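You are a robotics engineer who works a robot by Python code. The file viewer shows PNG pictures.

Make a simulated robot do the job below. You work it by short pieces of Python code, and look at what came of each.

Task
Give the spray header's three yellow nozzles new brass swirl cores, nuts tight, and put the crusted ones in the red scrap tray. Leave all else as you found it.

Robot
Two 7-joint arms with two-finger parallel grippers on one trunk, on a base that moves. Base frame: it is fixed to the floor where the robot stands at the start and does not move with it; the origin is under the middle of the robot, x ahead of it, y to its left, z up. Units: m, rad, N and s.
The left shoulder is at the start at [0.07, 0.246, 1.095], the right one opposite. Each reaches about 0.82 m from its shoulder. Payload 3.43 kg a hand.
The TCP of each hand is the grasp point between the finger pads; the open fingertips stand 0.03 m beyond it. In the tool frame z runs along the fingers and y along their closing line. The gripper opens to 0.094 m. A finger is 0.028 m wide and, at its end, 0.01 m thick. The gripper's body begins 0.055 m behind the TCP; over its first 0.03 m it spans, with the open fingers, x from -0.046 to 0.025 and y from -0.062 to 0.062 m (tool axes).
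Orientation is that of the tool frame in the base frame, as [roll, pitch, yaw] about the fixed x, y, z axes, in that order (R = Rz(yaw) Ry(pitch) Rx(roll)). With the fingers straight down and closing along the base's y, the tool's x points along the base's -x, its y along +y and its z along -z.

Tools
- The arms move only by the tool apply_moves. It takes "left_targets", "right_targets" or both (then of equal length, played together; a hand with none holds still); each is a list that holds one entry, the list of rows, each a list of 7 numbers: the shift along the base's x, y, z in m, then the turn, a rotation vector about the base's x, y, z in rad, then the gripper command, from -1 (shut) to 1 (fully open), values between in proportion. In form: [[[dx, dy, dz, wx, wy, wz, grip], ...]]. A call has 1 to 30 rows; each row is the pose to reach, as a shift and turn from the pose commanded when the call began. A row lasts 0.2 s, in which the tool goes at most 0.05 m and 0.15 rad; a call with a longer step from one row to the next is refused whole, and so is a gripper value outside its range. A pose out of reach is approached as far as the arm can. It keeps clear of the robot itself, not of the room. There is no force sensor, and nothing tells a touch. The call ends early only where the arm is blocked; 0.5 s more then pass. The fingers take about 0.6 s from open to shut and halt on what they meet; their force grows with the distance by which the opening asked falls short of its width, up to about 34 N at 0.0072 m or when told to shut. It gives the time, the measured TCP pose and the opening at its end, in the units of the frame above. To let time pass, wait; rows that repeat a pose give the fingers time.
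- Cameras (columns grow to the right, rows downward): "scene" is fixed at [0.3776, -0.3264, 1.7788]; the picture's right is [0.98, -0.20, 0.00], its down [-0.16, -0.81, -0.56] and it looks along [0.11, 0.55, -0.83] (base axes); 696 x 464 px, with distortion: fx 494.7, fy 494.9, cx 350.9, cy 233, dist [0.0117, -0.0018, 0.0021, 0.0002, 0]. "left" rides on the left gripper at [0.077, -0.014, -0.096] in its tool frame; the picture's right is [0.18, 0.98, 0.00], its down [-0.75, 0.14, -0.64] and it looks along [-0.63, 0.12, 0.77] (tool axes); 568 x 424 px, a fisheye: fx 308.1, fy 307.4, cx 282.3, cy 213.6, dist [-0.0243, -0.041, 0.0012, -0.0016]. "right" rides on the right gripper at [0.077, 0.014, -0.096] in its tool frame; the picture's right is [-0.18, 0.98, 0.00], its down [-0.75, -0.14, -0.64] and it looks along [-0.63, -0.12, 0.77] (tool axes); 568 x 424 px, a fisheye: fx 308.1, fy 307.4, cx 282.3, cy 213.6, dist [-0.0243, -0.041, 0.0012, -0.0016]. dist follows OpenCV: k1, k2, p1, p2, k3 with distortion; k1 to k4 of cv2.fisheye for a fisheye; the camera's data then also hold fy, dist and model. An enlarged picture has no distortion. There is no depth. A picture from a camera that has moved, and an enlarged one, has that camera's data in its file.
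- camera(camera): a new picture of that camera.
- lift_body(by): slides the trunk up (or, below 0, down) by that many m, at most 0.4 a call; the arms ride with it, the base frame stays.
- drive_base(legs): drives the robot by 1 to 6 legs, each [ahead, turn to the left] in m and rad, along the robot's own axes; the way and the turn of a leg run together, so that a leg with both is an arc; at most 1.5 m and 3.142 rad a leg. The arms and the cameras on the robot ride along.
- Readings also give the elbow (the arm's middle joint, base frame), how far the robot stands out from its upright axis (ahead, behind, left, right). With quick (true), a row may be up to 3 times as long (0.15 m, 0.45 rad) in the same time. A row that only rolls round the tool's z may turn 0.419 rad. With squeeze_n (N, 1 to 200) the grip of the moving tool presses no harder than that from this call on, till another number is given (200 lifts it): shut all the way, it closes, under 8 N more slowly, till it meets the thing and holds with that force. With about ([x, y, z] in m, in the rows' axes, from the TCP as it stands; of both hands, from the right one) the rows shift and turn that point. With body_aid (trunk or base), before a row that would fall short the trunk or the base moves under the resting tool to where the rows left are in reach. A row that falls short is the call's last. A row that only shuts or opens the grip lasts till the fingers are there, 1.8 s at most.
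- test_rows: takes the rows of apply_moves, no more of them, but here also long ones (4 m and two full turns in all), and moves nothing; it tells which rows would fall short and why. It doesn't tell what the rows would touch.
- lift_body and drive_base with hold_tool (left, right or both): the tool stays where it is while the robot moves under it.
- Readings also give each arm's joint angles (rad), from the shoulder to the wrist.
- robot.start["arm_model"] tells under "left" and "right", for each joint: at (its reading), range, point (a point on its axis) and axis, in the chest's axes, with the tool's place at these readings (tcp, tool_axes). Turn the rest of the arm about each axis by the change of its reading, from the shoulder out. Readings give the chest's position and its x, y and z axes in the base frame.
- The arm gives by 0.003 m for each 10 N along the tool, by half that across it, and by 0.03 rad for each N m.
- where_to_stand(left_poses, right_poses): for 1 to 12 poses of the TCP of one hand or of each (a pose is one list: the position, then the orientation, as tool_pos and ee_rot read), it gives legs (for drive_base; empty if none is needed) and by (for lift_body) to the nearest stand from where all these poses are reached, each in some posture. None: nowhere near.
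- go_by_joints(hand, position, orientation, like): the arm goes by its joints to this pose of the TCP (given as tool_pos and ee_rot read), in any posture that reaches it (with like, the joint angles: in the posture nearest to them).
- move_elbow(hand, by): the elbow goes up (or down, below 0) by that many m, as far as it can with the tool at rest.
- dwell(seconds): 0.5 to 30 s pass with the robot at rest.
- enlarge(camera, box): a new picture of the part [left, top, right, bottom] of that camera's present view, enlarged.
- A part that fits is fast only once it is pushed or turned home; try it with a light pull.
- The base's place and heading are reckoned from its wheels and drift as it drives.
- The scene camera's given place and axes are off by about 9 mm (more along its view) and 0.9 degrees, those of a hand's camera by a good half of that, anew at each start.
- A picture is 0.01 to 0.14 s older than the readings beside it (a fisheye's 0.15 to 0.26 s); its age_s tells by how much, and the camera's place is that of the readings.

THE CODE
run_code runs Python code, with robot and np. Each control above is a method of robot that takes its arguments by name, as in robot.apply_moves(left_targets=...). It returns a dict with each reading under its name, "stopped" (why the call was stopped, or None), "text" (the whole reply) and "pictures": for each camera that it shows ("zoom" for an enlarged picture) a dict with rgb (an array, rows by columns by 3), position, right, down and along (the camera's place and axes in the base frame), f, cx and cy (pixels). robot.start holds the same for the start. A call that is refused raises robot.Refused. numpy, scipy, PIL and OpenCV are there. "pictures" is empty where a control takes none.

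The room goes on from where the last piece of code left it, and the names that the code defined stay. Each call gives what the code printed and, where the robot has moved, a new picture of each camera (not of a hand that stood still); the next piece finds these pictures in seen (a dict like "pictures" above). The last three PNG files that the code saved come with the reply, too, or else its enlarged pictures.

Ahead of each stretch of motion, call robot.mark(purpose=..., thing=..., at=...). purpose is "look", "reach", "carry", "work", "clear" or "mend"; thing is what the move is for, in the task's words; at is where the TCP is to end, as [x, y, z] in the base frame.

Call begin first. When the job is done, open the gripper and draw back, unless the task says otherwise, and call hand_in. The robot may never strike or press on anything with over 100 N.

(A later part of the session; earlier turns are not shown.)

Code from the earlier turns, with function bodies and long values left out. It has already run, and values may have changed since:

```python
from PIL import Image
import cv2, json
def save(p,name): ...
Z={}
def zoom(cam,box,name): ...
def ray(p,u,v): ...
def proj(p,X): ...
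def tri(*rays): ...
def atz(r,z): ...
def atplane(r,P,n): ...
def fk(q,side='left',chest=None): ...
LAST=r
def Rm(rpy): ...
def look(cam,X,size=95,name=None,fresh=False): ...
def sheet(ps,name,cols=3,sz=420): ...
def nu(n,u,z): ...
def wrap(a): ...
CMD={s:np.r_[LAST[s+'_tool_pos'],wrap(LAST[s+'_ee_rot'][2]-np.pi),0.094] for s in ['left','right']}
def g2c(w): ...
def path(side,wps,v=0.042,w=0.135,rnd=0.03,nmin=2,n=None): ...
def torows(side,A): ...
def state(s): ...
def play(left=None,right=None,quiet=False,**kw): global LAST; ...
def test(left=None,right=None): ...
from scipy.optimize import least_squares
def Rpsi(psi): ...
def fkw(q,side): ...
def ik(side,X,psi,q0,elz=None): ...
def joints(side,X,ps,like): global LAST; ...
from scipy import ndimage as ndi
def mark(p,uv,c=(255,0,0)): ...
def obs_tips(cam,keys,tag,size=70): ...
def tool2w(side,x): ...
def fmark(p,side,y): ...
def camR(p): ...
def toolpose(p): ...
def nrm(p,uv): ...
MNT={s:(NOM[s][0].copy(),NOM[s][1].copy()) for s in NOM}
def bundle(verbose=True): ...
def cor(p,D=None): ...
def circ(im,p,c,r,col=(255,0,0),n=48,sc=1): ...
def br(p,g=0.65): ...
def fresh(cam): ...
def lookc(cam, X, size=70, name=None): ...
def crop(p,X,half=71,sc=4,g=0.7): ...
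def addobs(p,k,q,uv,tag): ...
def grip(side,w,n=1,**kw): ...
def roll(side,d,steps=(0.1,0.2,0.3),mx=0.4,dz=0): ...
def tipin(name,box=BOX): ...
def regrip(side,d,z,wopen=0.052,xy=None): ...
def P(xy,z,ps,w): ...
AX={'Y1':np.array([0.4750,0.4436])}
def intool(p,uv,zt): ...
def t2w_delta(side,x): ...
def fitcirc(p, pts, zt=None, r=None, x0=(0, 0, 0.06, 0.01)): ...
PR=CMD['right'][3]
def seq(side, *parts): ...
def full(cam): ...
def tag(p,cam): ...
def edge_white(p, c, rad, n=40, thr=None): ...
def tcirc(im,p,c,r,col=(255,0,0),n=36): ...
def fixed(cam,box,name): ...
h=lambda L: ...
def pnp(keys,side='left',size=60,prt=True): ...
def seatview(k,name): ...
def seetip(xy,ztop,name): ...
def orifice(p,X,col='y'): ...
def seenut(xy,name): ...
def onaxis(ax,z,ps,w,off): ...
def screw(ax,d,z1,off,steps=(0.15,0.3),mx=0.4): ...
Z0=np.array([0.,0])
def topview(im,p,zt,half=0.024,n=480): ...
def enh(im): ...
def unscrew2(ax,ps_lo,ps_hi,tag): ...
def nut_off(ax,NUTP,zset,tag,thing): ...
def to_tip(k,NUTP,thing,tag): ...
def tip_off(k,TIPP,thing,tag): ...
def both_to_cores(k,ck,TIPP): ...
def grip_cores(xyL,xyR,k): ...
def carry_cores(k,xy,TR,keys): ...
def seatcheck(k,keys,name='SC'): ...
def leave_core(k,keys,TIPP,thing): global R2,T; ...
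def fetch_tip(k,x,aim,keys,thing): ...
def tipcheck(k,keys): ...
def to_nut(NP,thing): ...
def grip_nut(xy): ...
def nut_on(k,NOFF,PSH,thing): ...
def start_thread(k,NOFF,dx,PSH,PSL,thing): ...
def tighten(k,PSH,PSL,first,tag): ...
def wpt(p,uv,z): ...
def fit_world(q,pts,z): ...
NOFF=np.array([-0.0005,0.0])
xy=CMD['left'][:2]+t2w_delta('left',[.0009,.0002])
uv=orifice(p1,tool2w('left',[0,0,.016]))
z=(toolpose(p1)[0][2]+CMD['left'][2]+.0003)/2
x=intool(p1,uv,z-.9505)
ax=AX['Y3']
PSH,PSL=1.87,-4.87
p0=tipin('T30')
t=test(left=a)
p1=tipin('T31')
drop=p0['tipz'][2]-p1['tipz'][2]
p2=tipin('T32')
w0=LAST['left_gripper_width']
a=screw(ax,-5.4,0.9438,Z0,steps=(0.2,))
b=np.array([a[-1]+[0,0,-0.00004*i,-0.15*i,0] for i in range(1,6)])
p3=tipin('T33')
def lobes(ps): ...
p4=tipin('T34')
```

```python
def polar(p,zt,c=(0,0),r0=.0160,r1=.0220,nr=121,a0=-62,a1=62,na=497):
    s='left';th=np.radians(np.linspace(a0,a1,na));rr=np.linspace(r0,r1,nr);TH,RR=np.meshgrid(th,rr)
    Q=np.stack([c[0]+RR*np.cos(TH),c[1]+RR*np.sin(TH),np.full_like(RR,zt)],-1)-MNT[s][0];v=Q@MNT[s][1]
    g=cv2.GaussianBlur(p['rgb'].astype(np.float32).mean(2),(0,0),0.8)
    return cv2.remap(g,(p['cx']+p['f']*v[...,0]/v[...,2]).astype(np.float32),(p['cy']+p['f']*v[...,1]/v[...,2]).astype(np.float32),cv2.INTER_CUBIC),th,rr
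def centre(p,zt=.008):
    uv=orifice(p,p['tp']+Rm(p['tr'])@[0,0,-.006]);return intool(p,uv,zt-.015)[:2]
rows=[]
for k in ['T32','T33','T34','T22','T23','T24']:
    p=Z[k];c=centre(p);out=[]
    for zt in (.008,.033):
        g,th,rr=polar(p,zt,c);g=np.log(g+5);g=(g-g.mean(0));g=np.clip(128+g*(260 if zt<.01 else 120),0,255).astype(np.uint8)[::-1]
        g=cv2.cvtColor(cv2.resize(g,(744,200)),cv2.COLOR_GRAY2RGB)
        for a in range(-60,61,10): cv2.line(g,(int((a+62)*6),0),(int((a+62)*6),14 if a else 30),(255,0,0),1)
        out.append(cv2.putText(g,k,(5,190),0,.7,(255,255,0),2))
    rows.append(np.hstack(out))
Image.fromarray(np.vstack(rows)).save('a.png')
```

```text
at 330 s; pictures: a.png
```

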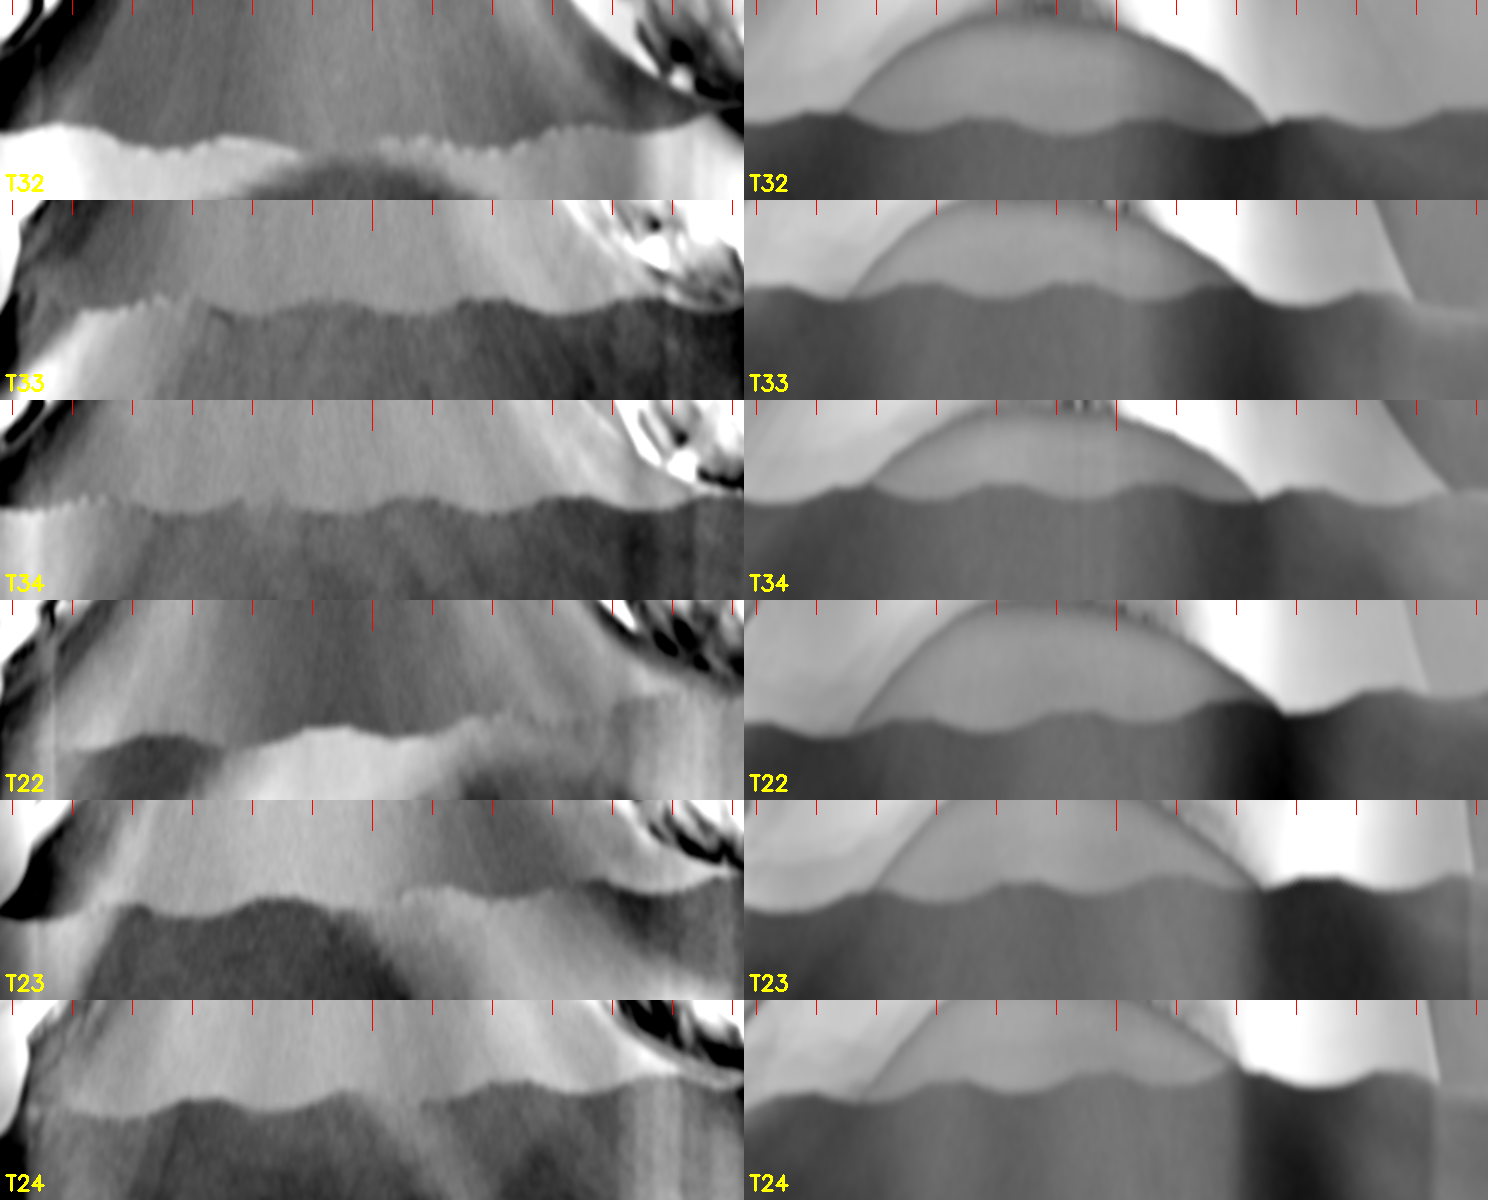

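```python
a=CMD['left'].copy();a[4]=0.06
LEND=np.r_[nu(.47,.50,1.08),-3.4,0.094]
pl=seq('left',[a],([P(ax,1.0,-4.5,.066),P(nu(.54,.2,0),1.06,-4.1,.085),LEND],dict(rnd=0.04)))
cr=CMD['right'];REND=np.r_[nu(.46,-.30,1.0),-0.45,0.094]
pr=seq('right',([P(cr,0.94,PR,.028),REND],dict(rnd=0.03,n=len(pl)-2)))
t=test(left=pl,right=pr);print(len(pl),t)
if t.startswith('every'):
    robot.mark(purpose='clear',thing='spray header and red scrap tray',at=LEND[:3].tolist())
    play(left=pl,right=pr)
```

```text
14 every row is in reach
left t 333.5 cmd [ 0.2964  0.6189  1.08   -3.4     0.094 ] err [-0.0005 -0.      0.0003 -0.0026 -0.0002] w 0.0938 rp [0.0006 0.    ] q [ 2.016  1.496  1.716  2.246 -0.042 -2.655 -1.752]
right t 333.5 cmd [ 0.5293 -0.1465  1.     -0.45    0.094 ] err [-0.0011 -0.0022  0.      0.0054 -0.0002] w 0.0938 rp [0.0006 0.001 ] q [ 1.747  1.876  1.717  2.131  0.801  2.375 -3.018]
at 334 s; pictures: scene, right, left
```

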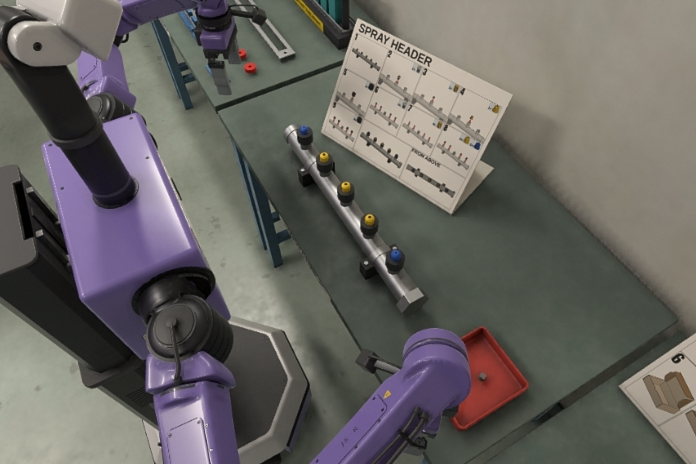

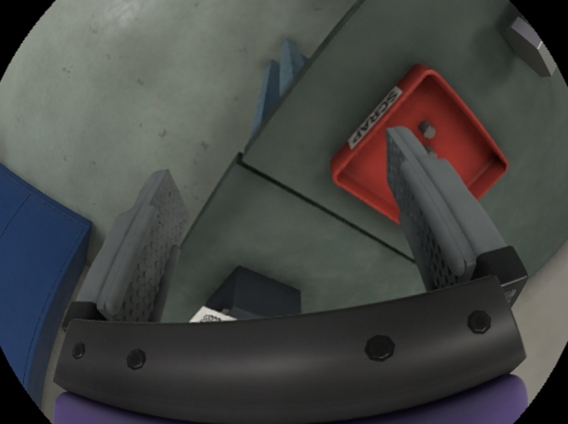

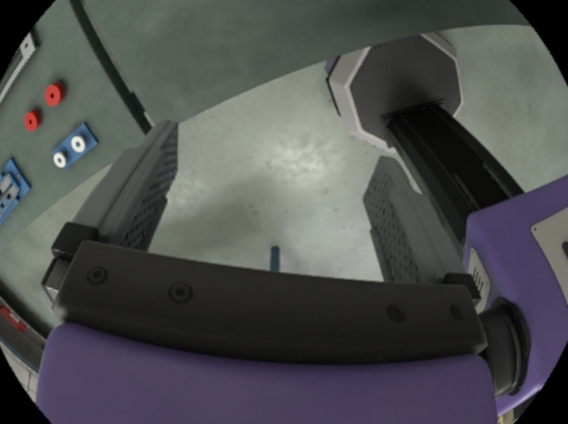

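```python
acc=[robot.enlarge(camera='scene',box=[260,115,380,235])['pictures']['zoom'] for i in range(3)]
now=np.mean([a['rgb'].astype(float) for a in acc],0);old=Z['s1']['rgb'].astype(float)
def shift(box):
    x0,y0,x1,y1=box;A=np.log(old.mean(2)+5).astype(np.float32);B=np.log(now.mean(2)+5).astype(np.float32)
    A=cv2.GaussianBlur(A,(0,0),1);B=cv2.GaussianBlur(B,(0,0),1)
    def f(x):
        w=cv2.warpAffine(B,np.float32([[1,0,-x[0]],[0,1,-x[1]]]),(696,460),flags=cv2.INTER_CUBIC) if False else ndi.shift(B[y0-6:y1+6,x0-6:x1+6],(-x[1],-x[0]),order=3)[6:-6,6:-6]
        return (w+x[2]-A[y0:y1,x0:x1]).ravel()
    return least_squares(f,[0.01,0.01,0],loss='soft_l1',f_scale=.05,diff_step=None,x_scale=1,jac='3-point').x[:2]
for n,b in dict(blue_nut=(255,88,325,122),Y1_nut=(328,190,402,228),Y2_nut=(410,303,484,343),Y3_nut=(498,427,575,453),blue_tip=(268,36,306,76),Y1_tip=(343,140,383,182),Y2_tip=(426,253,467,297),Y3_tip=(517,377,559,422)).items():
    print(n,shift(b),'px (1 px is about 0.85 mm of height)')
Image.fromarray(np.hstack([(255*(x[20:460,240:600]/255)**.75).astype(np.uint8) for x in (old,now)])).resize((1440,880),Image.LANCZOS).save('a.png')
p1=robot.enlarge(camera='right',box=[330,50,520,240])['pictures']['zoom'];p2=robot.enlarge(camera='scene',box=[410,320,540,435])['pictures']['zoom']
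Image.fromarray(np.hstack([cv2.resize(p1['rgb'],(460,460)),p2['rgb']])).save('b.png')
d=np.abs(robot.camera(camera='scene')['pictures']['scene']['rgb'].astype(int)-robot.start['pictures']['scene']['rgb'].astype(int)).mean(2)
Image.fromarray(np.clip(d*5,0,255).astype(np.uint8)).save('c.png')
```

```text
blue_nut [-0.1834  0.0478] px (1 px is about 0.85 mm of height)
Y1_nut [-0.1143  0.0558] px (1 px is about 0.85 mm of height)
Y2_nut [-0.1077 -0.0037] px (1 px is about 0.85 mm of height)
Y3_nut [-0.1249  0.0152] px (1 px is about 0.85 mm of height)
blue_tip [0.1904 0.265 ] px (1 px is about 0.85 mm of height)
Y1_tip [ 0.6084 -0.304 ] px (1 px is about 0.85 mm of height)
Y2_tip [ 0.7195 -0.6219] px (1 px is about 0.85 mm of height)
Y3_tip [0.4019 0.5372] px (1 px is about 0.85 mm of height)
at 334 s; pictures: a.png, b.png, c.png
```

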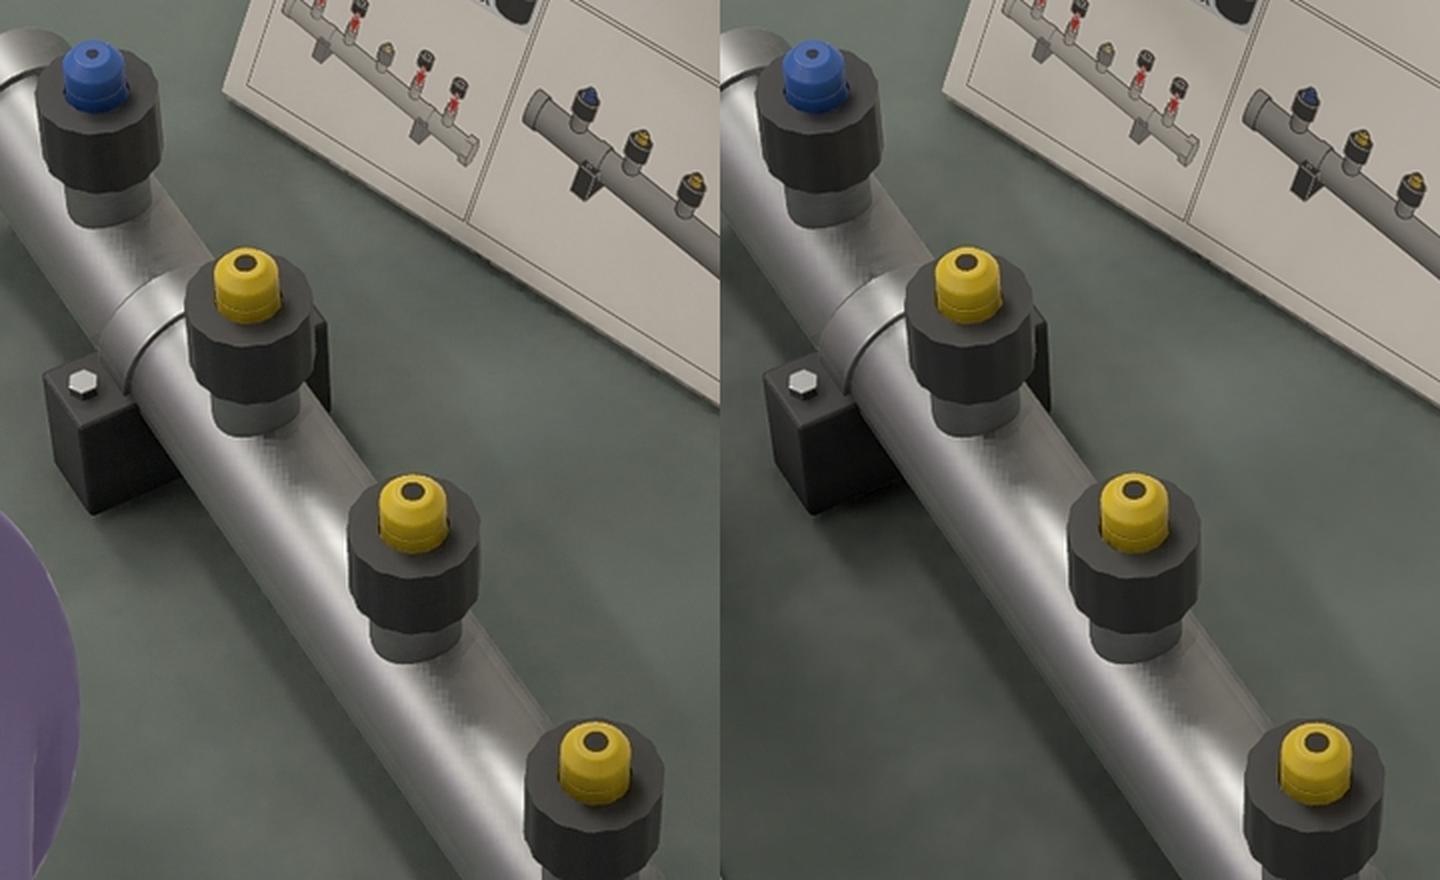

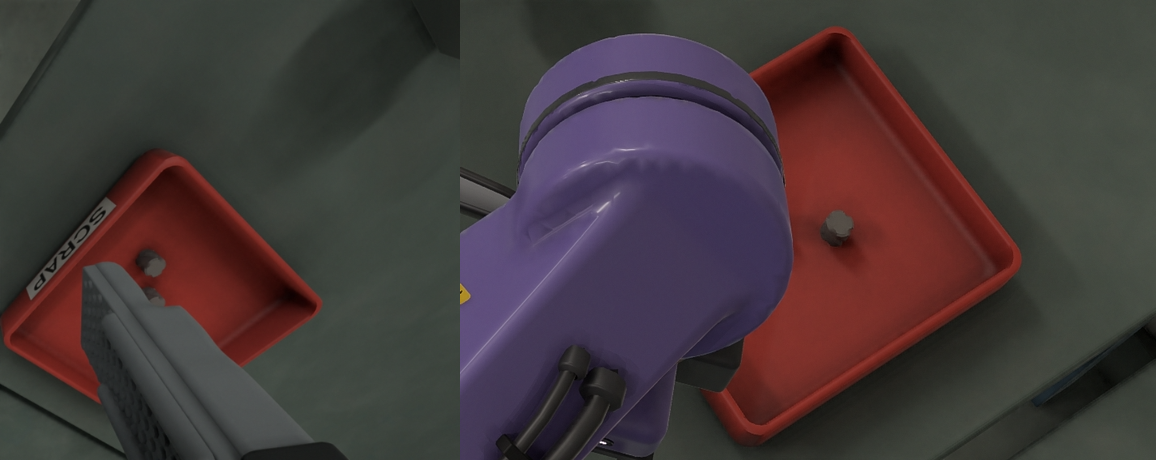

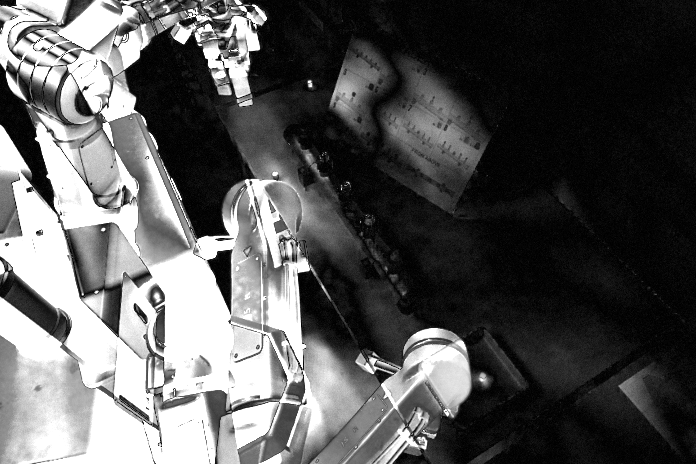

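Request:
hand_in()

```text
Handed in.
```

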